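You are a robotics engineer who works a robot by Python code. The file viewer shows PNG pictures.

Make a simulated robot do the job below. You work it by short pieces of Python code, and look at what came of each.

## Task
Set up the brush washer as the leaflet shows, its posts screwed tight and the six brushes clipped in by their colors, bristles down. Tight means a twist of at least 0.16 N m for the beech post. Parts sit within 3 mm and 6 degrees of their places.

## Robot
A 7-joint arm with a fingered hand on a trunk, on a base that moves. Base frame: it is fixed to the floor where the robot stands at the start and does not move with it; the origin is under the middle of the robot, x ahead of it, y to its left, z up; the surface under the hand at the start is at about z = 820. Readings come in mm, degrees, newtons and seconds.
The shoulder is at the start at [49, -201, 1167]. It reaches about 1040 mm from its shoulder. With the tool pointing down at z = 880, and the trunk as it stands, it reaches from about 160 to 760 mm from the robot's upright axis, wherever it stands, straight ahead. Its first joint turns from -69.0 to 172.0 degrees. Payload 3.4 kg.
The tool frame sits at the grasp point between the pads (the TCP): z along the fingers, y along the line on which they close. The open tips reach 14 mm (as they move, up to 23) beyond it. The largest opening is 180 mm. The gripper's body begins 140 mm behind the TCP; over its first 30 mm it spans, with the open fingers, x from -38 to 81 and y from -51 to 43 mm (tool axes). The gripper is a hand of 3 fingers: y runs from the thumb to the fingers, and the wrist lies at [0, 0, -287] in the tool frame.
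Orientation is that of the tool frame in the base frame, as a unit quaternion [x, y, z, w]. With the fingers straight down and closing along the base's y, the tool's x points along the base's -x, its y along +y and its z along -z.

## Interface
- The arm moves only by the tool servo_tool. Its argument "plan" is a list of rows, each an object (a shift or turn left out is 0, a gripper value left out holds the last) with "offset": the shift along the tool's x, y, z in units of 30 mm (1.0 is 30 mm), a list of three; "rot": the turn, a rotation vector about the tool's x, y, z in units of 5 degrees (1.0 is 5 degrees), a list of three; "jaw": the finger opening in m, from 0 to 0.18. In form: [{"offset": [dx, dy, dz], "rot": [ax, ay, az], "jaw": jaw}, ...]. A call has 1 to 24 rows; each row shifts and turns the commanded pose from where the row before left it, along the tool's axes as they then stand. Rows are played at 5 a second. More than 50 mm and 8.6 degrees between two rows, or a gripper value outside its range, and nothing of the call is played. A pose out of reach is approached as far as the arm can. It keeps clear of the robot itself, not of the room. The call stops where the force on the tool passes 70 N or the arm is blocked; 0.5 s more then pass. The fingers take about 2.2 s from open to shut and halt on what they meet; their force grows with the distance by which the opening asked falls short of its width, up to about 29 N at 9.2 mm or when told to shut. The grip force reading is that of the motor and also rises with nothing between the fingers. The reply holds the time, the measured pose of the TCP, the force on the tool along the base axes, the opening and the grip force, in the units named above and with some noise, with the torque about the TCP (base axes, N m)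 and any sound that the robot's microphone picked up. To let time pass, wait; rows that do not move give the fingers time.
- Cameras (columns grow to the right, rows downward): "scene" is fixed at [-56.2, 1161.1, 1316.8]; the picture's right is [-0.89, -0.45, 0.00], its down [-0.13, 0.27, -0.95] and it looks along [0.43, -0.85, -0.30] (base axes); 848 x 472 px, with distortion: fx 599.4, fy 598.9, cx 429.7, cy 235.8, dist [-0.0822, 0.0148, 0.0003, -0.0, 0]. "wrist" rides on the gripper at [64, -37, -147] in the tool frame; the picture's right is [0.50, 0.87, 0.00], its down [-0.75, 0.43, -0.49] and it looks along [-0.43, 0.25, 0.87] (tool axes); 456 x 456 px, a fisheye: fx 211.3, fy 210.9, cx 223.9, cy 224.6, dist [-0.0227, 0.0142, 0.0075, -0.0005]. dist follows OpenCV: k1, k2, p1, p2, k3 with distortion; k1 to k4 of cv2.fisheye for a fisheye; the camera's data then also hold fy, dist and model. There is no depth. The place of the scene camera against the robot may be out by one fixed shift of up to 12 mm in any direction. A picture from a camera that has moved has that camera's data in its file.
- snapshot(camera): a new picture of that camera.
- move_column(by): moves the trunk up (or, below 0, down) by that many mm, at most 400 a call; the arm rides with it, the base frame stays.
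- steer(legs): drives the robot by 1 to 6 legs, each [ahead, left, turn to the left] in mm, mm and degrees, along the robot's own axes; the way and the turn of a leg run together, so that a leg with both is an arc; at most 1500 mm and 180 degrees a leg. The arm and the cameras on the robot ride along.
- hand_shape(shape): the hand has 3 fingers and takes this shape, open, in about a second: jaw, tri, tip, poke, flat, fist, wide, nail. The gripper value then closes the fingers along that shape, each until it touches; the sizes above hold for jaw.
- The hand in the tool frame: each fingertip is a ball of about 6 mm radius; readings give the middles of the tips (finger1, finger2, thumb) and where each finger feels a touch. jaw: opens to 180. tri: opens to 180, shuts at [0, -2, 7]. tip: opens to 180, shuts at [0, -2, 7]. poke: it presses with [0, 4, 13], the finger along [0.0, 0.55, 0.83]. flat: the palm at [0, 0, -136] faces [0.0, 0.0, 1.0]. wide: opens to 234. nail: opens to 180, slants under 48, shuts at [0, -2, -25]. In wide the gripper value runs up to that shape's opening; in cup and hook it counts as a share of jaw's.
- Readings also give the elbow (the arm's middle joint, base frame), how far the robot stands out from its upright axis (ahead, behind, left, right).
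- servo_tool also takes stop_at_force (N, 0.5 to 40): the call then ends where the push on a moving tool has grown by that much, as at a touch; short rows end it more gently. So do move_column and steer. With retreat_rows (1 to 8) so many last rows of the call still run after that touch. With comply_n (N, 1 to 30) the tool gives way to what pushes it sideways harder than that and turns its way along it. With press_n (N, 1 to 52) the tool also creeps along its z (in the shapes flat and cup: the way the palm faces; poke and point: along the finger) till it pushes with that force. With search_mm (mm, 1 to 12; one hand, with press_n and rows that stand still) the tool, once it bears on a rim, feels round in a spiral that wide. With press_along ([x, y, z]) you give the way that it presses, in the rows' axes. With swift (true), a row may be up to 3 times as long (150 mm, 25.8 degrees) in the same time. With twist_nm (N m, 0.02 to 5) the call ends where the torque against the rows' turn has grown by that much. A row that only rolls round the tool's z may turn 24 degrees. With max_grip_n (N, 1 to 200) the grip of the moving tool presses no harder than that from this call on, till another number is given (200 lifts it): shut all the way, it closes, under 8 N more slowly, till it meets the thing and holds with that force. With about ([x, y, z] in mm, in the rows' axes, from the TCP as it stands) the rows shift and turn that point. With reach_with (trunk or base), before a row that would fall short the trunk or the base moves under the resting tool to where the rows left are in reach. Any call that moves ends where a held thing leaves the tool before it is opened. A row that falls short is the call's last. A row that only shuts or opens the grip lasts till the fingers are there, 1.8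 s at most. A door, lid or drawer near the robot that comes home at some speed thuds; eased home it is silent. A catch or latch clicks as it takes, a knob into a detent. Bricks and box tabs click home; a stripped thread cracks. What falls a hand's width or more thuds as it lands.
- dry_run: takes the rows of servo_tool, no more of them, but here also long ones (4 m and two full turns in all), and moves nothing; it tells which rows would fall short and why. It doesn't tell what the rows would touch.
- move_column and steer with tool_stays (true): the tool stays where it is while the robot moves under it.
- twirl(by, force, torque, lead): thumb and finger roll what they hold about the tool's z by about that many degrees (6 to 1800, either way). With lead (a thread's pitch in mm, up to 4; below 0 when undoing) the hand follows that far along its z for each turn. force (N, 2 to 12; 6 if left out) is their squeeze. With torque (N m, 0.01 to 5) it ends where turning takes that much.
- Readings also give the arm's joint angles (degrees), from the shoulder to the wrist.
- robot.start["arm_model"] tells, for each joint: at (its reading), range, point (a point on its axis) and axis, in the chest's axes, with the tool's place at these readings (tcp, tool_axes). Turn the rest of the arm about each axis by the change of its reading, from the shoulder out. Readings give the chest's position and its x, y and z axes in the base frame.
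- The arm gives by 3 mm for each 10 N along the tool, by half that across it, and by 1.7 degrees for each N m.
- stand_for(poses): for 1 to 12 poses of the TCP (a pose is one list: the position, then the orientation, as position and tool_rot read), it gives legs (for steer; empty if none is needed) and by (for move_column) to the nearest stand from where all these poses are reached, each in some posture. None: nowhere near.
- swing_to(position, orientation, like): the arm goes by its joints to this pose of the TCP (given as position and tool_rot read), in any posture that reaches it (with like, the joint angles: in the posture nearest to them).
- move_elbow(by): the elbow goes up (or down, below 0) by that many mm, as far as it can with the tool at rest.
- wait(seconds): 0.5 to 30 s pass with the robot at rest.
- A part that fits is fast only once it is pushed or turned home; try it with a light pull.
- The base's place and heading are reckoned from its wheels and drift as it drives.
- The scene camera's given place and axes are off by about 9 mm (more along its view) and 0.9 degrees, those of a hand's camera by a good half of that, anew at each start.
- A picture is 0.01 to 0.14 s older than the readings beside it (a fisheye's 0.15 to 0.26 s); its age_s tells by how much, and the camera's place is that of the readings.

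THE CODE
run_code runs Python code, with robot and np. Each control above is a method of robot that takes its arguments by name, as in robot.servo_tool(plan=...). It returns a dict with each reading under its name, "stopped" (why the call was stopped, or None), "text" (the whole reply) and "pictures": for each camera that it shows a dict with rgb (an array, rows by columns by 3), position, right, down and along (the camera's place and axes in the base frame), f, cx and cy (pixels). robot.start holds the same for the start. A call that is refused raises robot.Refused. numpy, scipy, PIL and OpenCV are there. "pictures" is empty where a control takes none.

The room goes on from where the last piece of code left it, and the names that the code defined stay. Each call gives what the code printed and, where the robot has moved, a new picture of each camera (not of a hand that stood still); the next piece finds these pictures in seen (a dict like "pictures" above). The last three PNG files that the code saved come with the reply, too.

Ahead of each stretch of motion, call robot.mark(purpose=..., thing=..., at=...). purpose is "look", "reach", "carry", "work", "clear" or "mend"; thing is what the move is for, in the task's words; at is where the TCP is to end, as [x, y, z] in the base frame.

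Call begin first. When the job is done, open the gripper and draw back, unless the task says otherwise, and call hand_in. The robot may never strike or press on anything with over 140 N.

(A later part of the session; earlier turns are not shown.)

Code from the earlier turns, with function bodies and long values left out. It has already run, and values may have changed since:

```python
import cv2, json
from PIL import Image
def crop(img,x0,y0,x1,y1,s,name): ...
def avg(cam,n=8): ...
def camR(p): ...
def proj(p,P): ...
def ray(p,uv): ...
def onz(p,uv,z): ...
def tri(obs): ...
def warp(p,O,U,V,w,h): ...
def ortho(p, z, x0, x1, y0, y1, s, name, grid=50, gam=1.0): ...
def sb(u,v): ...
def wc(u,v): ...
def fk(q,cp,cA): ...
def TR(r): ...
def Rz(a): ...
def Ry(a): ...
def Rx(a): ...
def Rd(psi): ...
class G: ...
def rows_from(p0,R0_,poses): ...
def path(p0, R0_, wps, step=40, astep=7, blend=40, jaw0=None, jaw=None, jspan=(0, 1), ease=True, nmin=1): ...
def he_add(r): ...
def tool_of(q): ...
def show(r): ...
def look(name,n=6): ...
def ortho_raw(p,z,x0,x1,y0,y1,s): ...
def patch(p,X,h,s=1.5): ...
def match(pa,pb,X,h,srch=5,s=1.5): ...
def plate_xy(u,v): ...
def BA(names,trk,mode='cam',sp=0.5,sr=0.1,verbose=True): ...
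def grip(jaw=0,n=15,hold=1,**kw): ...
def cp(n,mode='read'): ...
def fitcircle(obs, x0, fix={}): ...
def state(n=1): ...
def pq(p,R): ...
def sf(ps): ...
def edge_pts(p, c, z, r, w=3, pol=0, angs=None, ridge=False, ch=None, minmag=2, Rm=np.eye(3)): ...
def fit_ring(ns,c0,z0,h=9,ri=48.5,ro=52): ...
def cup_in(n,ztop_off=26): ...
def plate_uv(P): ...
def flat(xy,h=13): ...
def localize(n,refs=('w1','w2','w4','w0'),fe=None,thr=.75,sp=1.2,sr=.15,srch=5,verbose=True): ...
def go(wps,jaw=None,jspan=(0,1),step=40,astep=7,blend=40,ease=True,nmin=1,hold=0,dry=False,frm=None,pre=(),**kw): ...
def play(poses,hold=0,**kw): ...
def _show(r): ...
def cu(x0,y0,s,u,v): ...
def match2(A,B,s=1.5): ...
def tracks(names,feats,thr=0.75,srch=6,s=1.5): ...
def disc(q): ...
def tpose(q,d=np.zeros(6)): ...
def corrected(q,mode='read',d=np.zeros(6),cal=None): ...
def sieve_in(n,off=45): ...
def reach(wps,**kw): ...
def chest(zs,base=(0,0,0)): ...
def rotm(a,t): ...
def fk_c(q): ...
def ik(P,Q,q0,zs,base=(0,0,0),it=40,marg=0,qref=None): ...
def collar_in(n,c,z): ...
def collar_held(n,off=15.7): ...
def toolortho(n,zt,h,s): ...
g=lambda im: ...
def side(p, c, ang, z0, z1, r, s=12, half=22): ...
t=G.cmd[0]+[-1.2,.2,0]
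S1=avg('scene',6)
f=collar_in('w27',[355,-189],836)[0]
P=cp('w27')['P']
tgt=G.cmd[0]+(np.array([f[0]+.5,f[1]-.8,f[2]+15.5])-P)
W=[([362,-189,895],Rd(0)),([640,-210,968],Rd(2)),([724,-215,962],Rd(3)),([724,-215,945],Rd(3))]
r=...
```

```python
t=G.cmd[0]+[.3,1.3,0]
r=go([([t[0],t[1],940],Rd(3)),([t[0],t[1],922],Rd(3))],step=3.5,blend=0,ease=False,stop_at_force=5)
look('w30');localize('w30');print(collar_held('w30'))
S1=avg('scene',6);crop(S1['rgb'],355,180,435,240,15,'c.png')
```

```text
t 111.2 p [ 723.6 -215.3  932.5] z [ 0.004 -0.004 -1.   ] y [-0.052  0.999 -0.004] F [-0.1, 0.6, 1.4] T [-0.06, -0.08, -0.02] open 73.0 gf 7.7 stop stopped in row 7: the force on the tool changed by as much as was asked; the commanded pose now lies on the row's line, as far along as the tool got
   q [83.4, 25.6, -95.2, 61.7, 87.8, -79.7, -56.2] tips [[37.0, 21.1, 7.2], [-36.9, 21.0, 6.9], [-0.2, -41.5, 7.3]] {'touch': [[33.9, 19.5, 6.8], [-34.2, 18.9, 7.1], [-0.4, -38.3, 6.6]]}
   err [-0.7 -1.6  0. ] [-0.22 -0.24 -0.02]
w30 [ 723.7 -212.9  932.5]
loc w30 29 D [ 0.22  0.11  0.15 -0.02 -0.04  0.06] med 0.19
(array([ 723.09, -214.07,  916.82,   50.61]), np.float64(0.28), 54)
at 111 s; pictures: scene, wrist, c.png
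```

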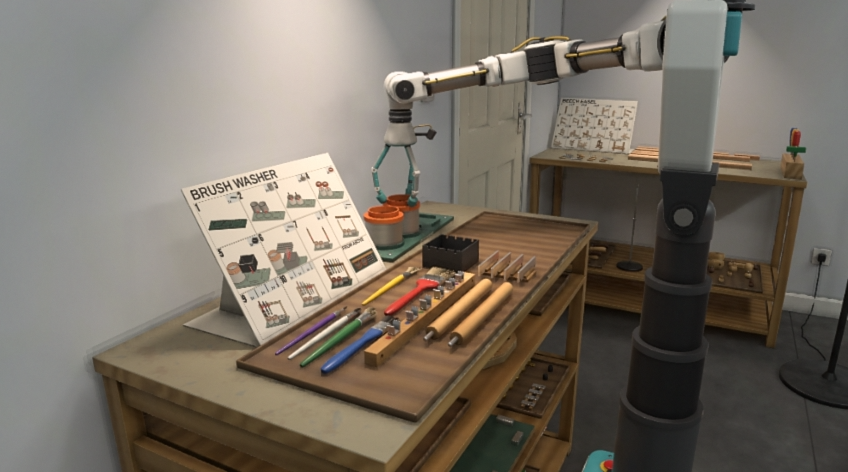

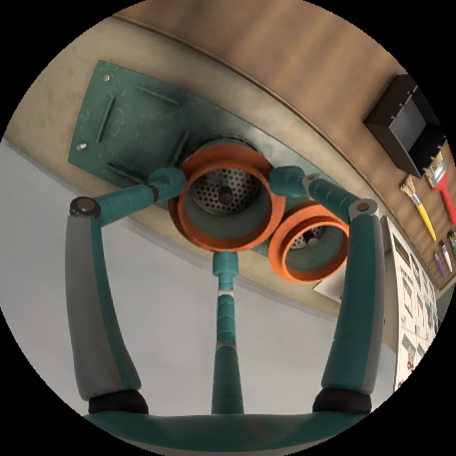

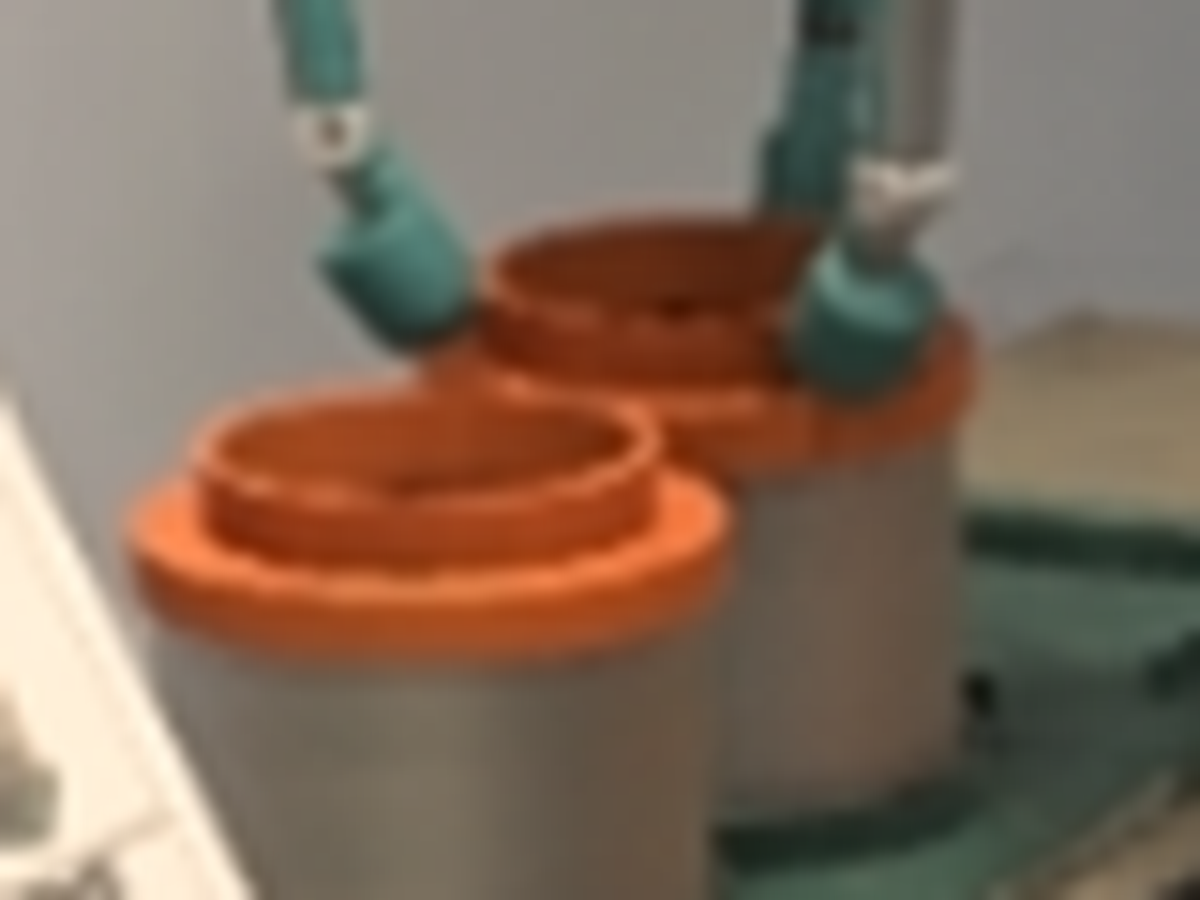

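```python
t=G.cmd[0]+[.8,-.6,0]
r=go([([t[0],t[1],934],Rd(3)),([t[0],t[1],921],Rd(3))],step=2.2,blend=0,ease=False,stop_at_force=5)
look('w31');localize('w31');print(collar_held('w31'))
```

```text
t 113.2 p [ 724.4 -214.8  926.1] z [ 0.    -0.002 -1.   ] y [-0.05   0.999 -0.002] F [0.0, -1.3, 2.1] T [0.02, 0.02, 0.04] open 73.4 gf 8.0 stop stopped in row 7: the force on the tool changed by as much as was asked; the commanded pose now lies on the row's line, as far along as the tool got
   q [82.6, 25.1, -94.9, 60.6, 87.5, -79.4, -56.8] tips [[37.2, 19.7, 6.5], [-36.2, 20.8, 6.1], [0.3, -43.0, 6.3]] {'touch': [[33.9, 18.2, 6.8], [-32.8, 18.5, 6.5], [-0.1, -39.5, 7.2]], 'heard': 'snap'}
   err [-0.7 -0.5  0. ] [-0.11 -0.   -0.14]
w31 [ 725.3 -214.   926.1]
loc w31 26 D [-0.08 -0.07 -0.51 -0.01 -0.02  0.12] med 0.15
(array([ 723.56, -214.63,  909.79,   50.8 ]), np.float64(0.24), 54)
at 113 s; pictures: scene, wrist
```

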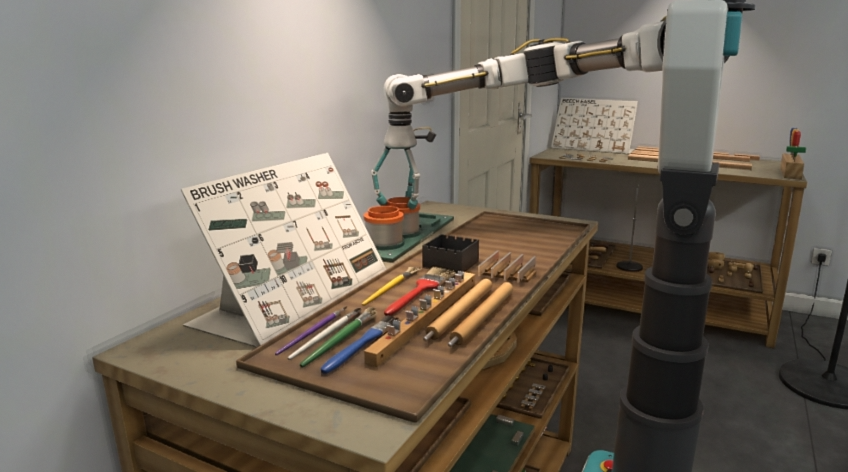

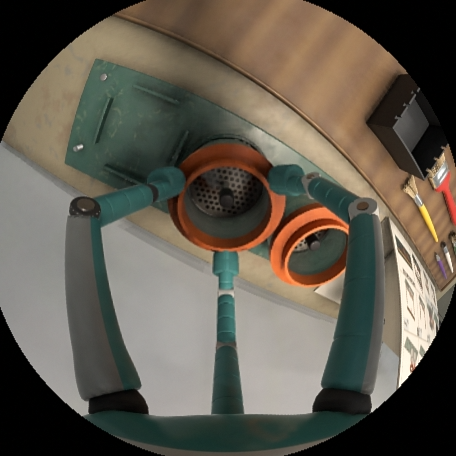

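```python
for n in('w21','w22','w27'): localize(n,sp=2,sr=.25,srch=7)
ims=[ortho(cp(n),881,435,575,-130,10,4,None,grid=20,gam=.5) for n in('w0','w15','w19','w21','w23','w1')]
Image.fromarray(np.vstack([np.hstack(ims[:3]),np.hstack(ims[3:])])).save('a.png')
ims=[ortho(cp(n),841,660,800,-400,-260,4,None,grid=20,gam=.7) for n in('w1','w4','w12','w20','w15','w31')]
Image.fromarray(np.vstack([np.hstack(ims[:3]),np.hstack(ims[3:])])).save('b.png')
crop(G.pics['w27']['rgb'],235,185,385,335,9,'c.png')
```

```text
loc w21 19 D [-0.91 -0.4   0.05 -0.01  0.04  0.01] med 0.08
loc w22 15 D [-0.52  0.09 -0.92 -0.04 -0.04  0.02] med 0.12
loc w27 10 D [ 0.27 -1.12 -0.94  0.07  0.04  0.15] med 0.07
at 113 s; pictures: a.png, b.png, c.png
```

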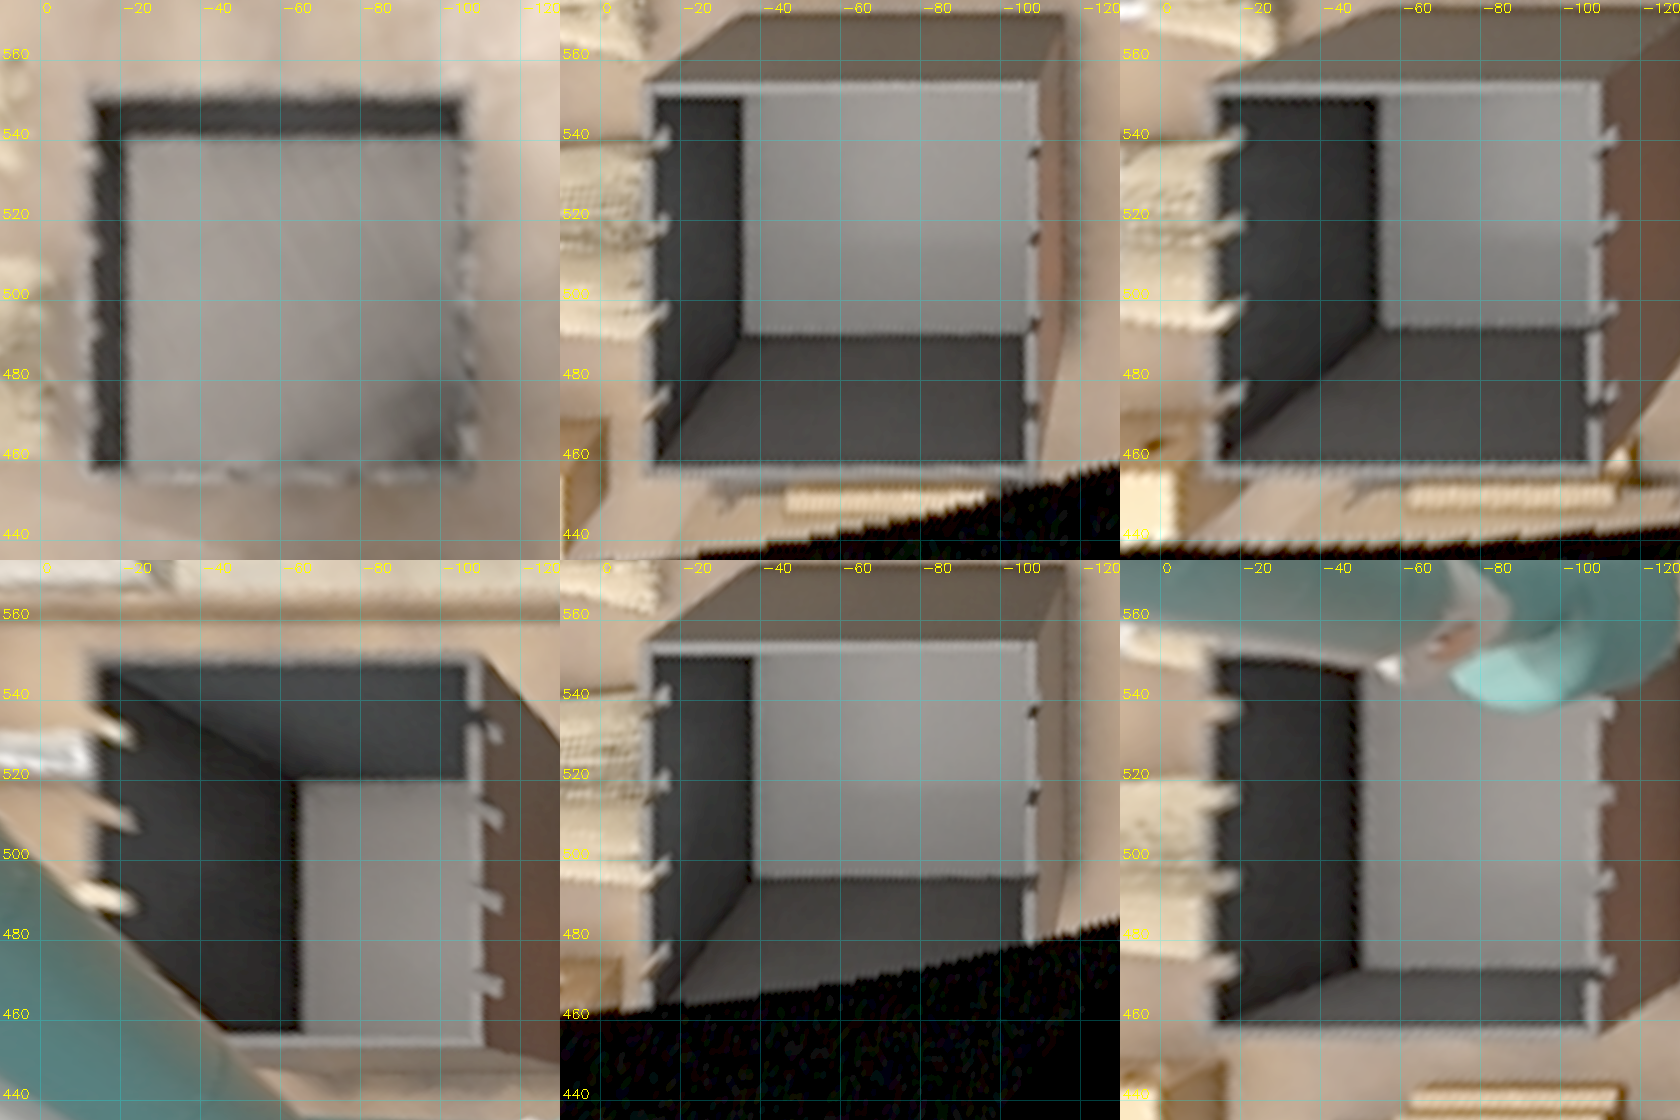

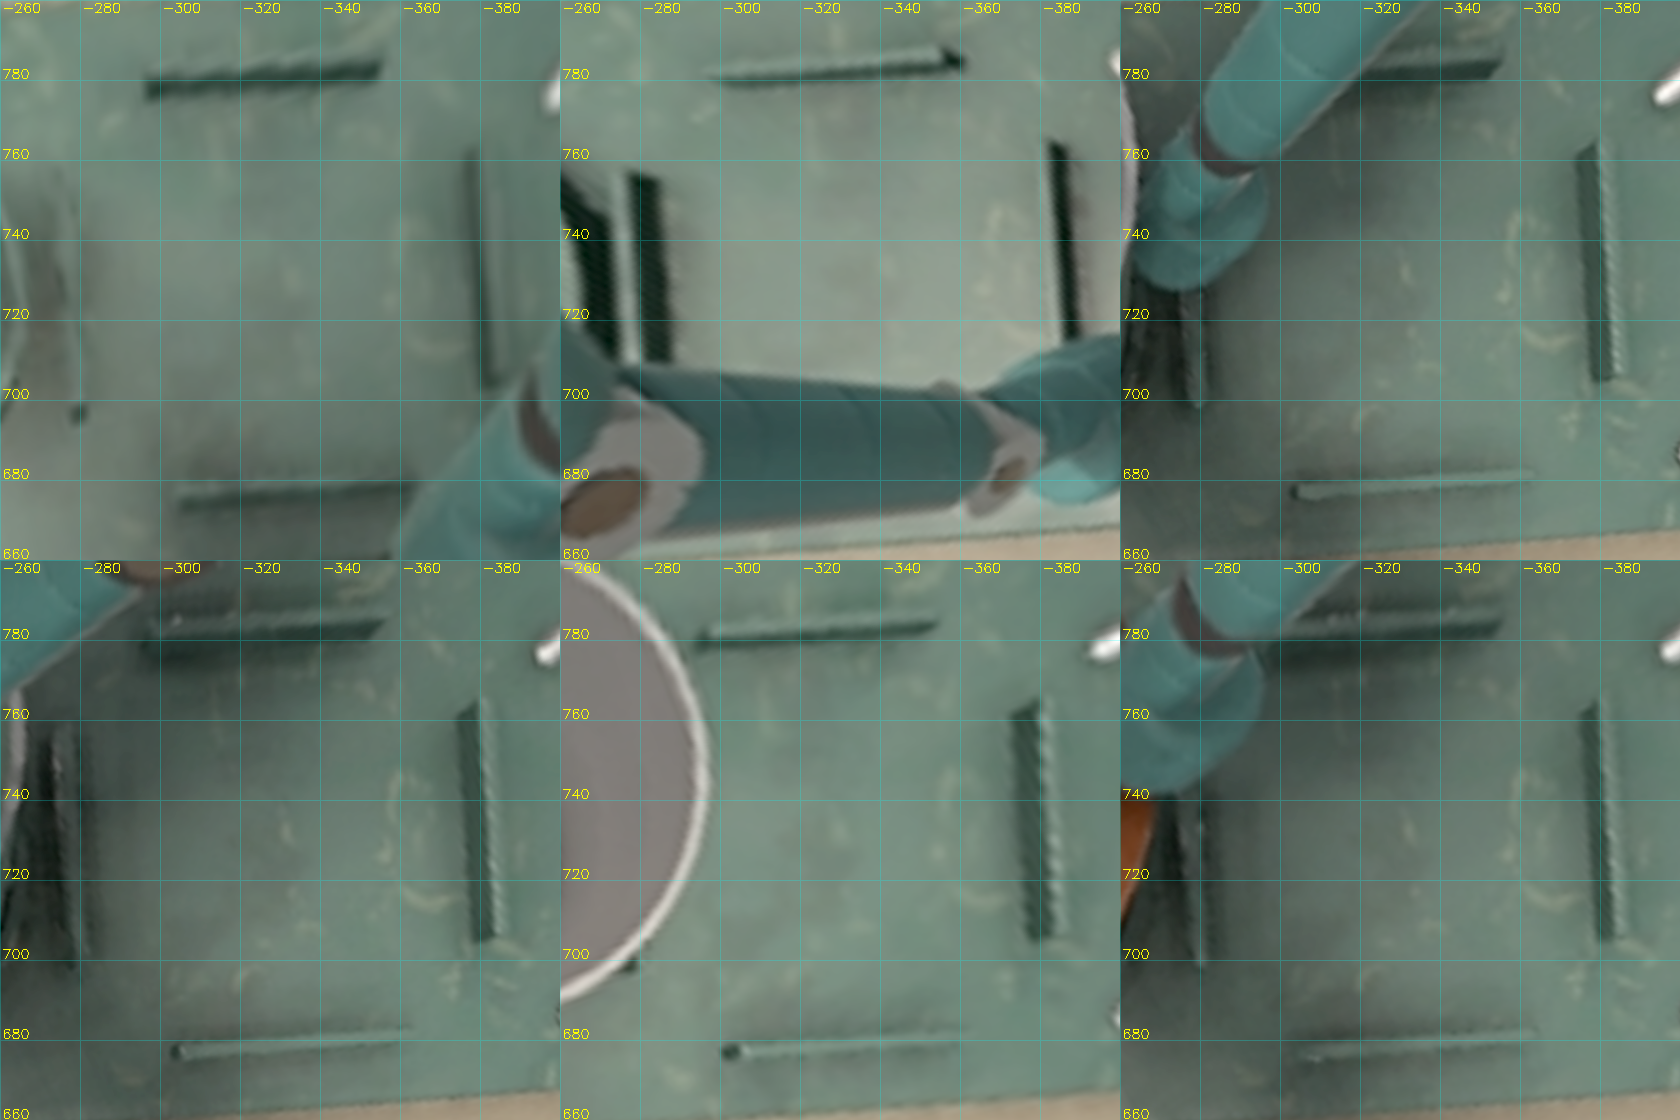

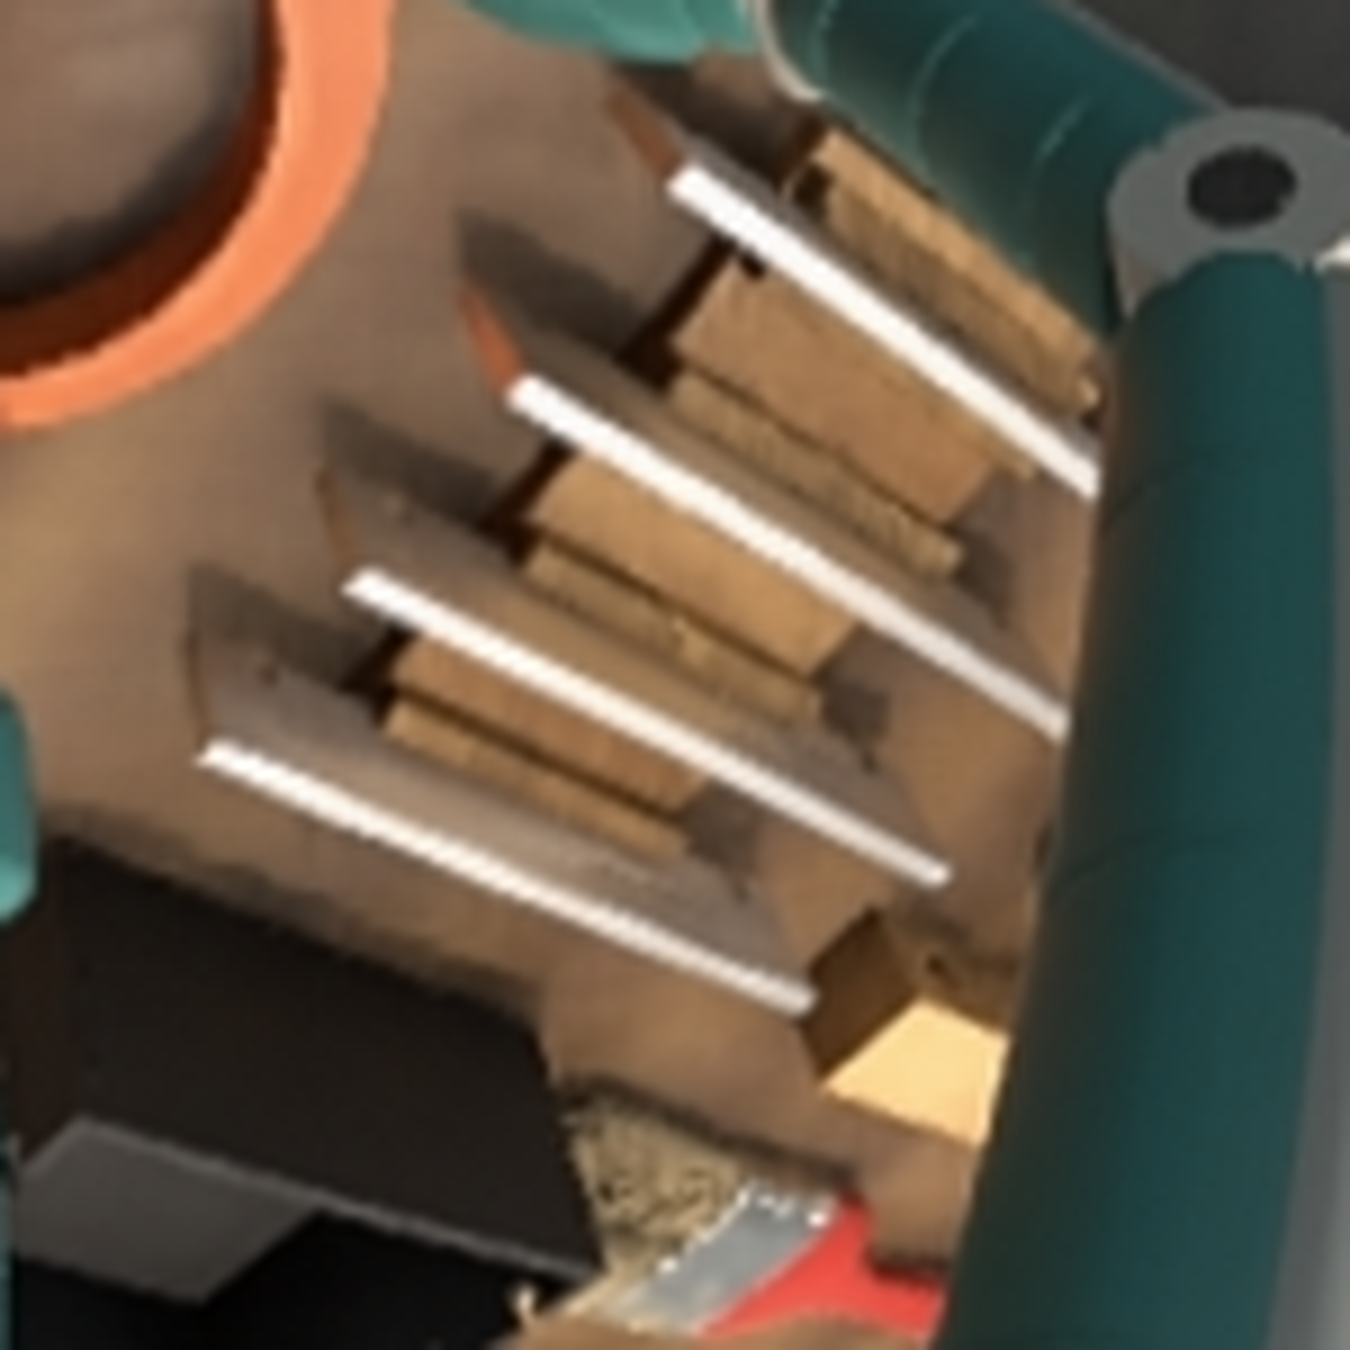

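```python
W=[([724,-215,960],Rd(3)),([540,-92,950],Rd(0)),([504,-68,915],Rd(0))]
if reach(W+[([504,-68,872],None),([508,-72,950],None),([600,-290,960],None),([732,-338,950],Rd(4)),([732,-338,878],None)]):
    robot.mark(purpose='clear',thing='second collar',at=[724,-215,960])
    r=grip(92,8,hold=0)
    robot.mark(purpose='reach',thing='tub',at=[504,-68,872])
    r=go(W,jaw=136,jspan=(.15,.9),blend=25,step=38,hold=1)
    look('w32');localize('w32',sp=2,sr=.25,srch=7)
    ortho(cp('w32'),878.5,435,575,-130,10,7,'a.png',grid=10,gam=.5)
    crop(G.pics['w32']['rgb'],0,0,456,456,3,'b.png')
```

```text
t 114.4 p [ 724.9 -213.4  924.7] z [ 0.002 -0.002 -1.   ] y [-0.05   0.999 -0.002] F [-0.8, -0.1, 0.2] T [-0.01, 0.01, 0.04] open 91.7 gf 0.0 stop None
   q [82.6, 25.2, -94.9, 61.0, 87.4, -79.4, -56.6] tips [[45.8, 26.1, 8.0], [-45.3, 25.7, 6.5], [0.3, -51.5, 7.5]] {'mean force': [-0.02, -0.44, 0.93]}
t 117.0 p [502.1 -67.6 913.4] z [ 0.004 -0.002 -1.   ] y [-0.002  1.    -0.002] F [0.3, -0.5, 0.2] T [0.01, 0.02, -0.01] open 137.9 gf 0.1 stop None
   q [79.7, 34.5, -98.6, 114.1, 75.6, -80.7, -8.6] tips [[64.0, 38.0, 7.9], [-63.9, 36.9, 7.5], [0.2, -74.0, 8.0]] {}
   err [-1.9  0.4 -1.6] [-0.11 -0.23  0.11]
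w32 [502.4 -66.2 913.5]
loc w32 22 D [ 1.12  0.02 -0.06 -0.05  0.04 -0.07] med 0.09
at 117 s; pictures: scene, wrist, a.png, b.png
```

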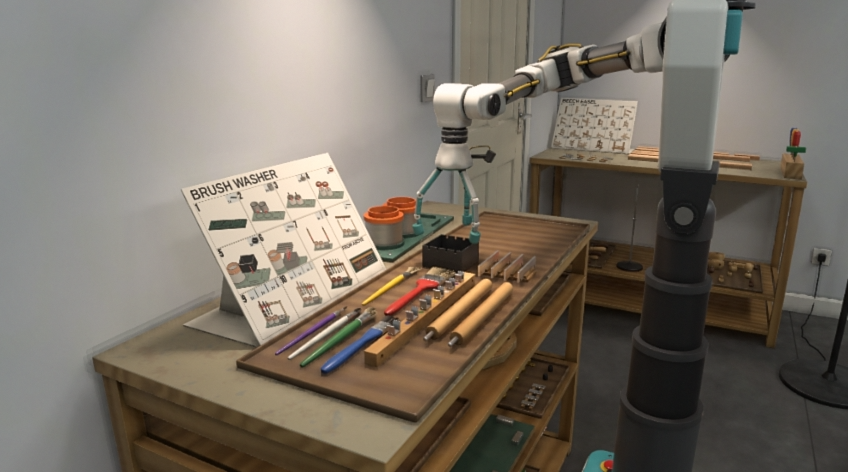

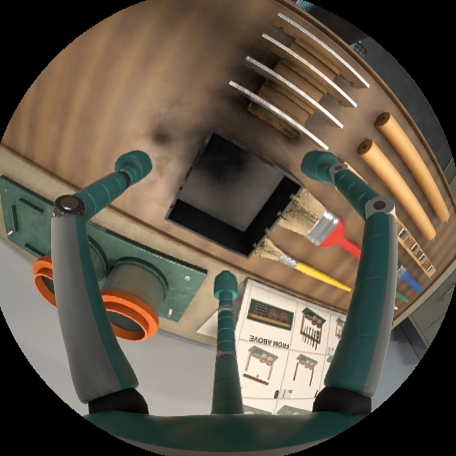

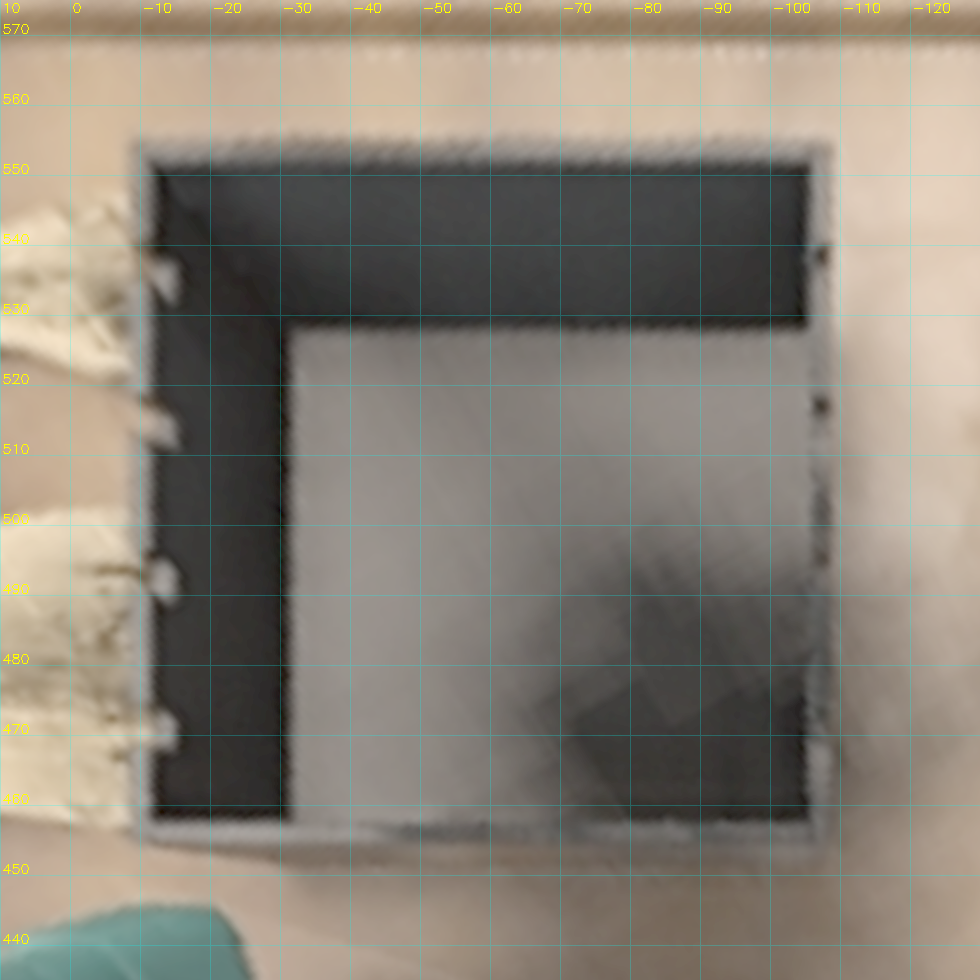

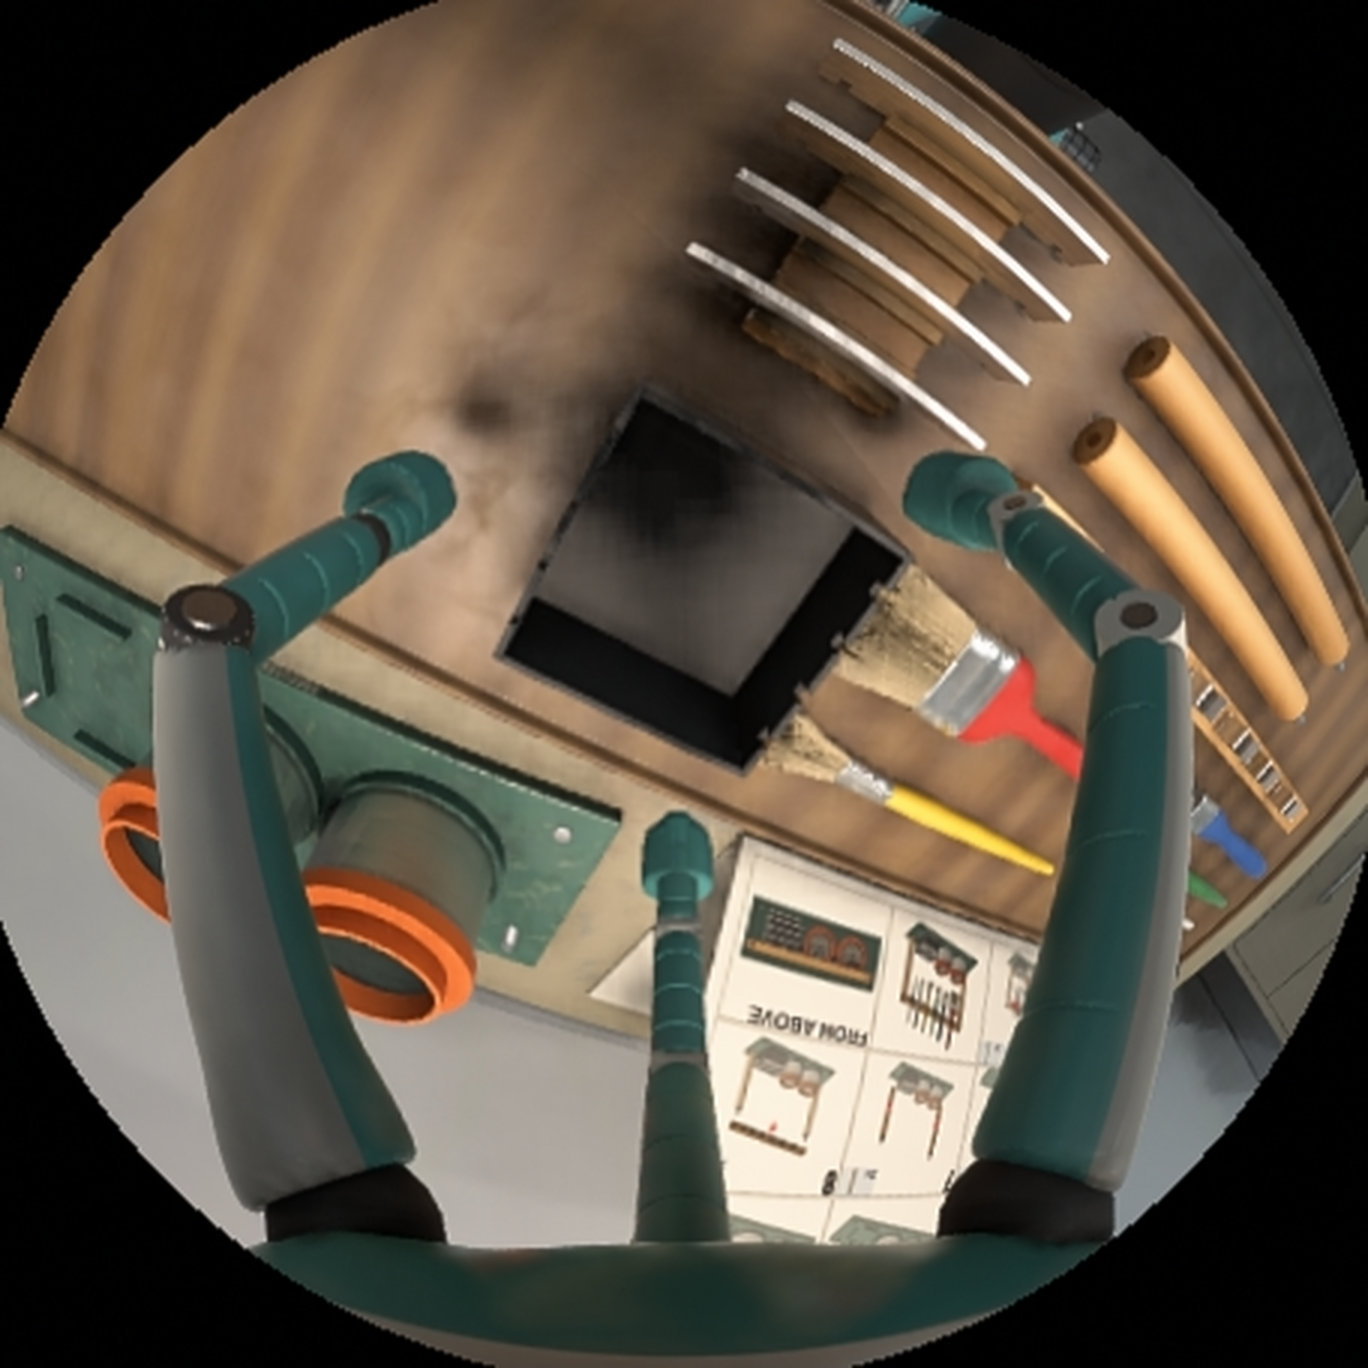

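```python
def line_pts(p,A,B,nrm,w=2.5,pol=0,n=15,ridge=0,ch=None,minmag=2,gam=1):
    img=p['rgb'].astype(np.float32);img=img.mean(2) if ch is None else img@np.array(ch,np.float32)
    if gam!=1: img=255*(np.clip(img,0,None)/255)**gam
    A=np.array(A,float);B=np.array(B,float);nrm=np.array(nrm,float);t=(B-A)/np.linalg.norm(B-A)
    rs=np.arange(-w-2,w+2.01,.1);out=[]
    for f in np.linspace(0,1,n):
        C=A+f*(B-A);prof=0
        for da in(-1,0,1):
            m=proj(p,C+da*t+rs[:,None]*nrm).astype(np.float32);prof=prof+cv2.remap(img,m[None,:,0],m[None,:,1],cv2.INTER_CUBIC)[0]/3
        prof=cv2.GaussianBlur(prof[None],(0,0),3 if not ridge else 8)[0];g=np.gradient(prof)*10
        if ridge: g=-np.gradient(g)*10*ridge
        elif pol: g=g*pol
        else: g=abs(g)
        i=20+np.argmax(g[20:-20])
        if g[i]<minmag or i in(20,len(g)-21): continue
        out.append(proj(p,C+rs[i]*nrm))
    return out
def to(n,X):  # commanded position that puts the TCP at map point X
    return G.cmd[0]+(np.array(X,float)-cp(n)['P'])
tgt=to('w32',[504.9,-67.6,872]);print(tgt)
r=go([(tgt,Rd(0))],jaw=128,step=20)
r=grip(108,8)
look('w33');localize('w33',sp=2,sr=.25,srch=7)
ortho(cp('w33'),878.5,435,575,-130,10,7,'a.png',grid=10,gam=.5)
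```

```text
[505.49466299 -68.27114885 873.70843078]
t 118.9 p [505.7 -66.4 872.1] z [ 0.002  0.    -1.   ] y [-0.002  1.    -0.   ] F [-0.5, -0.7, 0.2] T [0.01, 0.02, -0.01] open 128.9 gf 0.0 stop None
   q [76.9, 33.4, -101.1, 110.8, 72.3, -77.3, -9.5] tips [[60.7, 34.9, 7.4], [-61.5, 35.3, 6.6], [-0.5, -69.9, 7.7]] {}
   err [ 0.2  1.9 -1.6] [ 0.   -0.11  0.11]
t 120.7 p [505.8 -66.5 872.1] z [ 0.002 -0.002 -1.   ] y [-0.002  1.    -0.002] F [-0.8, 0.3, -0.6] T [-0.01, 0.02, -0.01] open 112.0 gf 0.0 stop None
   q [76.9, 33.4, -101.2, 110.8, 72.3, -77.3, -9.5] tips [[55.1, 32.1, 7.3], [-54.3, 31.5, 6.9], [-0.2, -60.9, 8.1]] {'mean force': [-0.06, -0.07, -0.21], 'touch': [[50.7, 31.6, 6.9], [-50.4, 32.2, 6.6], None]}
w33 [506.1 -66.2 871.9]
loc w33 15 D [-0.08 -0.76 -0.85 -0.06 -0.06 -0.07] med 0.14
at 121 s; pictures: scene, wrist, a.png
```

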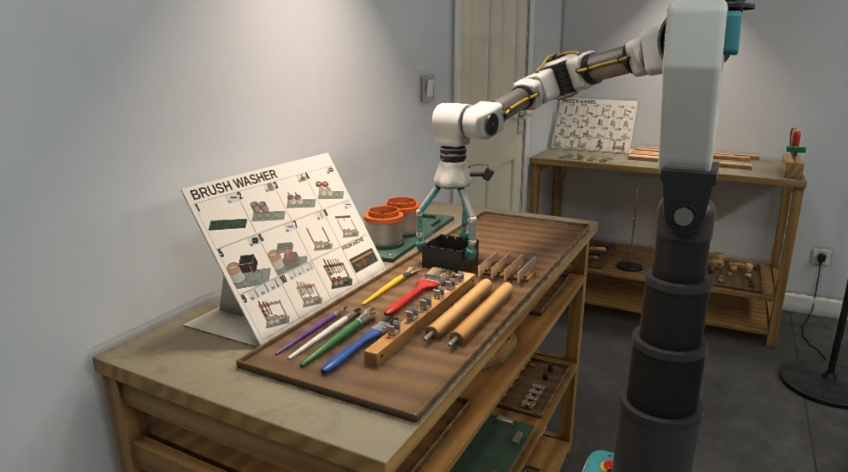

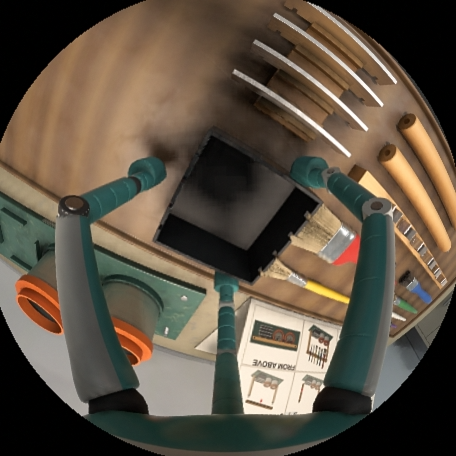

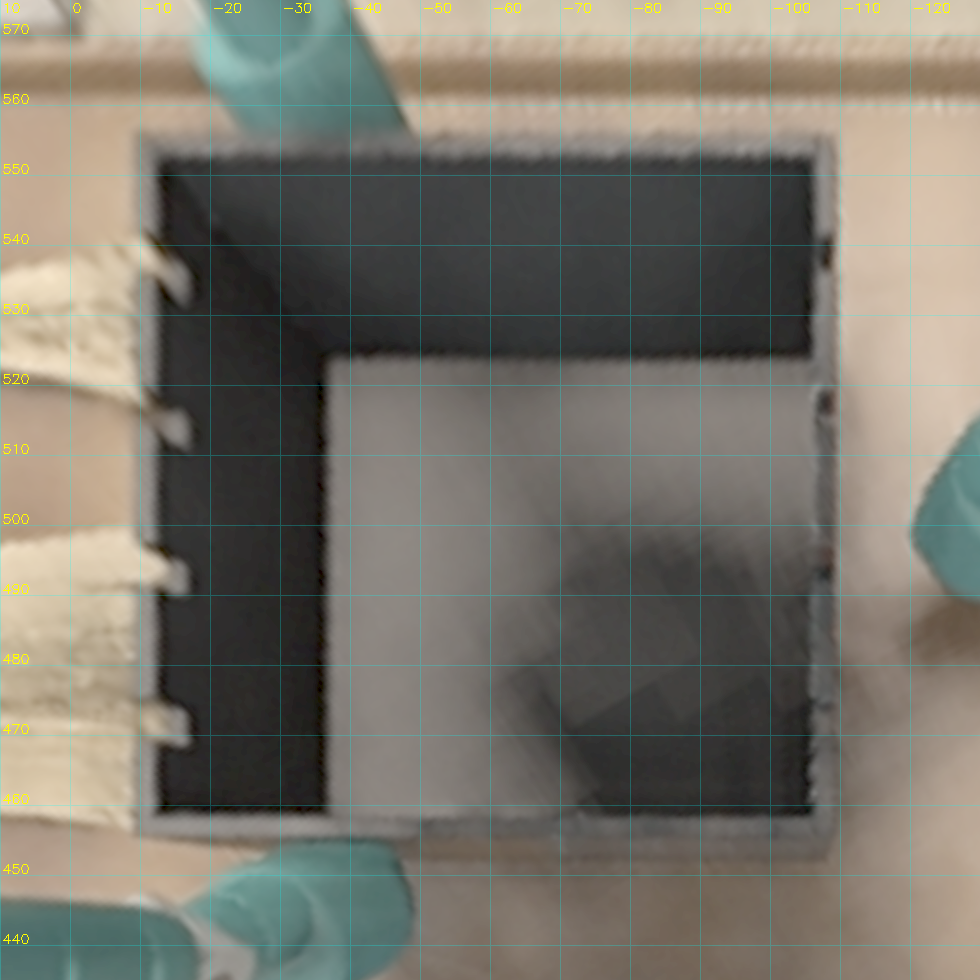

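```python
r=grip(79,7)
look('w34');G.D['w34']=G.D['w33']
ortho(cp('w34'),878.5,435,575,-130,10,7,'a.png',grid=10,gam=.5)
```

```text
t 122.3 p [505.8 -66.6 872.1] z [ 0.002 -0.002 -1.   ] y [-0.002  1.    -0.002] F [-0.2, 0.7, -0.1] T [-0.04, -0.02, 0.01] open 97.7 gf 6.8 stop None
   q [77.0, 33.4, -101.2, 110.8, 72.3, -77.3, -9.5] tips [[54.1, 29.1, 6.8], [-53.4, 28.0, 7.3], [-0.4, -50.1, 7.4]] {'mean force': [0.23, 0.08, -0.49], 'touch': [[49.8, 29.3, 7.6], [-50.1, 28.2, 7.3], [-0.1, -45.0, 7.2]]}
w34 [506.  -66.3 872. ]
at 122 s; pictures: scene, wrist, a.png
```

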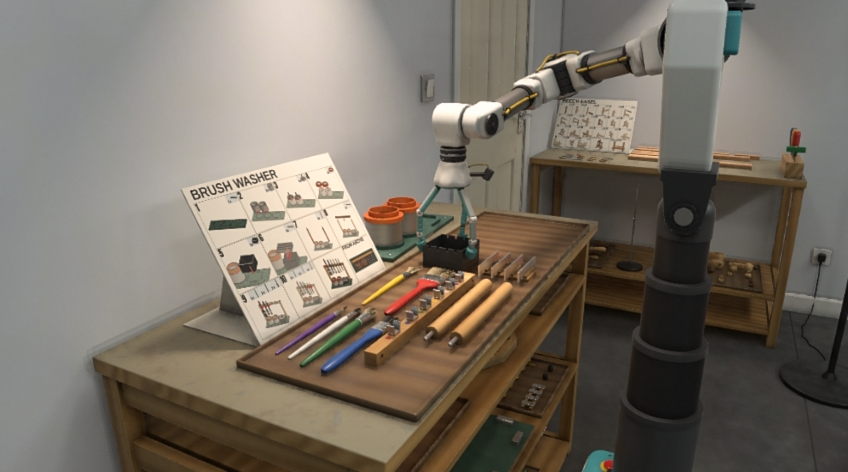

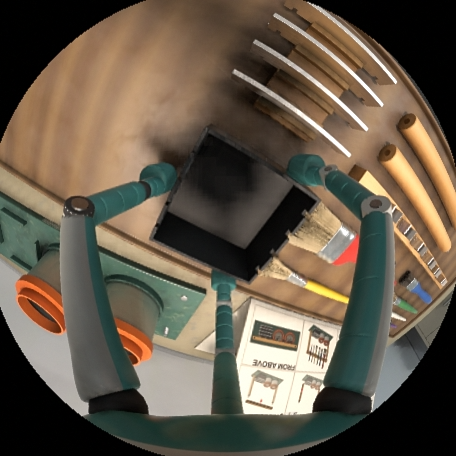

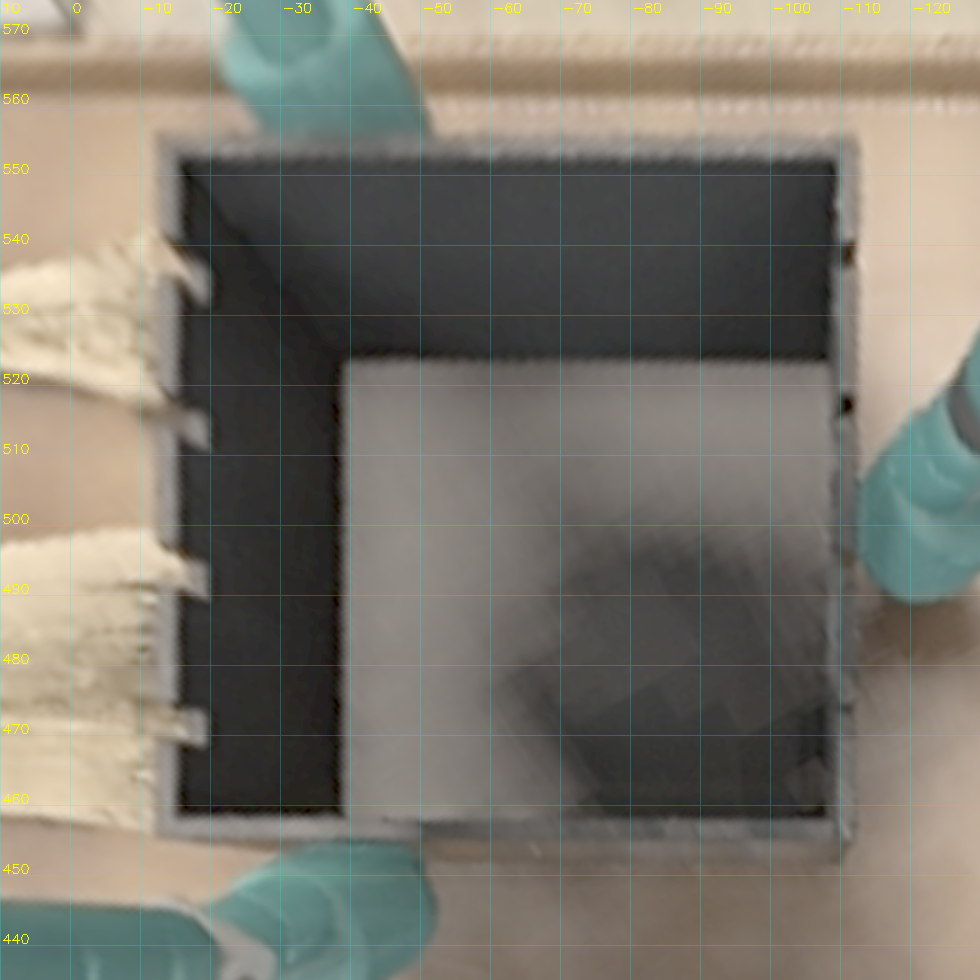

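```python
W=[([508,-74,912],Rd(0)),([560,-290,925],Rd(3)),([670,-342,918],Rd(4)),([732.3,-335.5,910],Rd(4)),([732.3,-335.5,896],Rd(4))]
if reach(W+[([732.3,-335.5,875],None)]):
    robot.mark(purpose='carry',thing='tub',at=[732,-335,879])
    r=go(W,step=32,blend=25,hold=2)
    look('w35');localize('w35')
    p=cp('w35');ortho(p,p['P'][2]+7.3,660,800,-400,-260,7,'a.png',grid=10,gam=.6)
```

```text
t 126.9 p [ 732.1 -335.5  894.5] z [-0.002 -0.004 -1.   ] y [-0.066  0.998 -0.004] F [-0.1, 0.2, -1.0] T [0.0, 0.01, 0.01] open 97.5 gf 7.3 stop None
   q [79.8, 28.5, -94.1, 48.3, 88.6, -77.0, -73.5] tips [[54.3, 30.4, 7.8], [-54.4, 28.4, 6.7], [0.5, -48.7, 7.2]] {'mean force': [0.23, -0.39, -1.23], 'touch': [[50.1, 29.7, 7.3], [-49.3, 28.9, 7.7], [0.1, -43.8, 6.9]]}
   err [-0.2  0.  -1.5] [-0.23  0.11 -0.22]
w35 [ 732.4 -336.   894.8]
loc w35 15 D [ 0.52  0.03  0.46 -0.04 -0.03 -0.  ] med 0.15
at 127 s; pictures: scene, wrist, a.png
```

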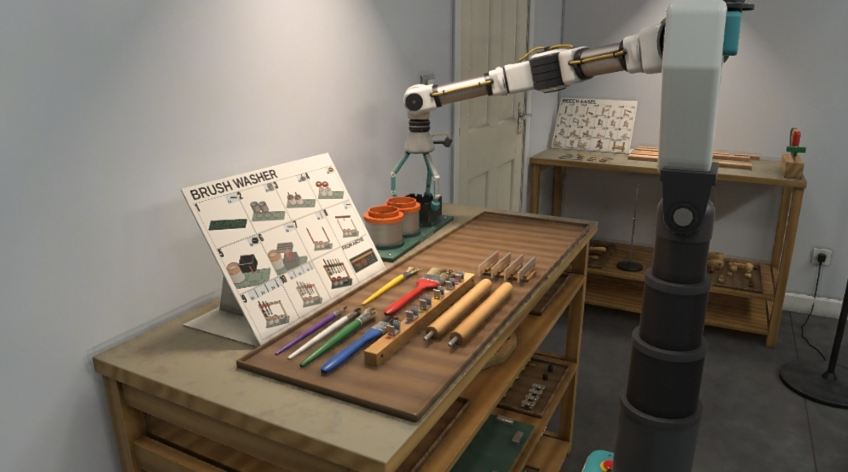

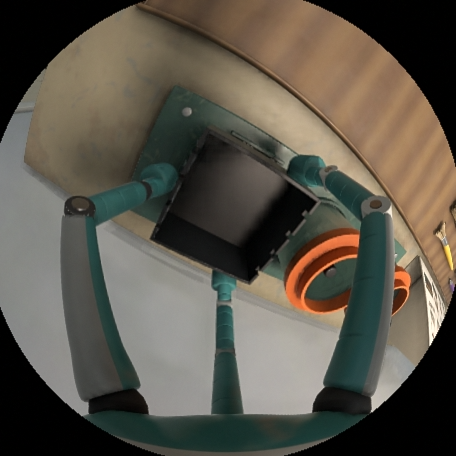

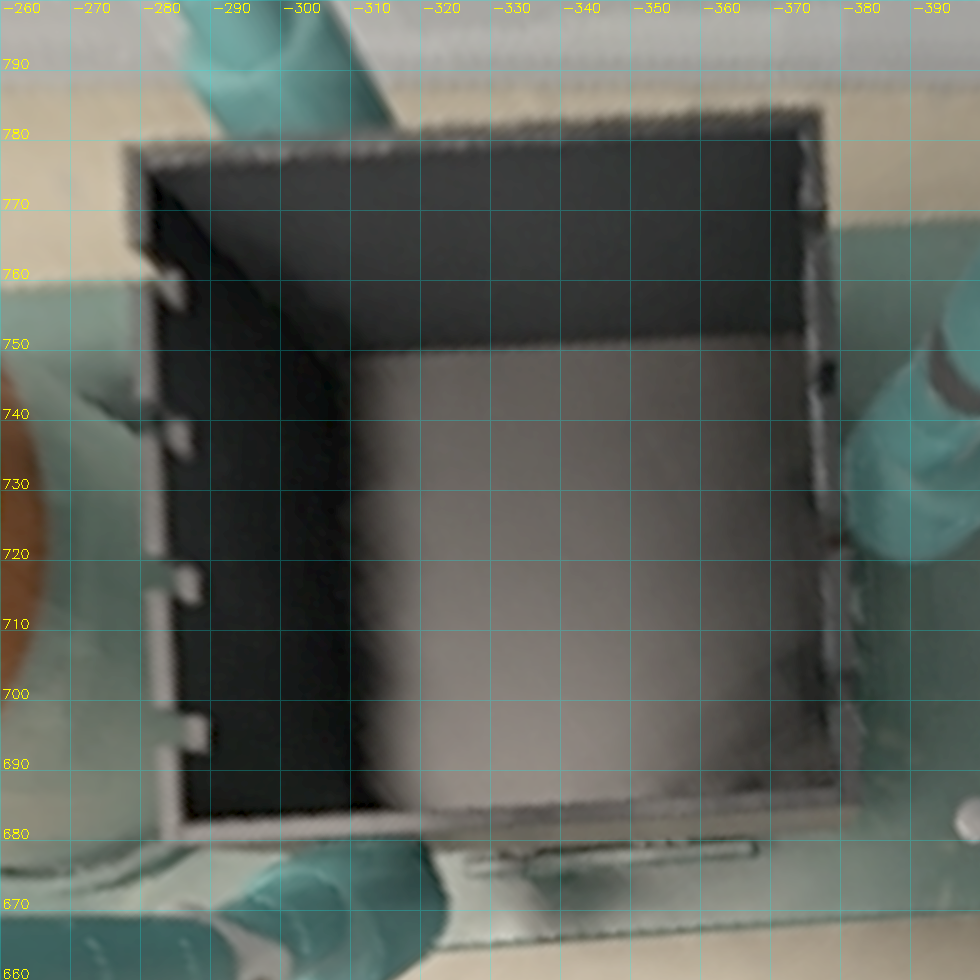

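```python
def ortho_rot(p,c,z,ang,hu,hv,s,grid=5,gam=.7):
    U=Rz(ang)[:,0];V=Rz(ang)[:,1];O=np.r_[c,z]+hu*U+hv*V
    im=warp(p,O,-V/s,-U/s,int(2*hv*s)+1,int(2*hu*s)+1);return (255*(im/255.)**gam).astype(np.uint8)
import matplotlib;matplotlib.use('Agg');import matplotlib.pyplot as plt
fig,ax=plt.subplots(4,1,figsize=(14,12))
for n in('w1','w4','w12','w20','w15','w31','w19','w7'):
    im=ortho_rot(cp(n),[731.3,-329.5],841.5,4.1,65,65,10,gam=1).astype(float).mean(2);t=65-np.arange(im.shape[0])/10
    a1=im[:,650-100:650+250].mean(1);a2=im[650-200:650+150].mean(0)
    for k,(pr,sg) in enumerate(((a1,1),(a1,-1),(a2,1),(a2,-1))):
        m=(t*sg>42);ax[k].plot(t[m],pr[m],label=n)
for k in range(4): ax[k].grid(True);ax[k].set_title(['far','near','left','right'][k]);ax[k].set_xticks(np.arange(42,66)*[1,-1,1,-1][k])
ax[0].legend();plt.tight_layout();plt.savefig('a.png')
for n in('w1','w4','w12','w20','w15','w31','w19','w7'): print(n,(Rz(-4.1)@(cp(n)['position']-[731.3,-329.5,841.5])).round(0))
```

```text
Traceback (most recent call last):
  File "code58", line 5, in <module>
    import matplotlib;matplotlib.use('Agg');import matplotlib.pyplot as plt
    ^^^^^^^^^^^^^^^^^
ModuleNotFoundError: No module named 'matplotlib'
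at 127 s; pictures: none, as the robot has not moved
```

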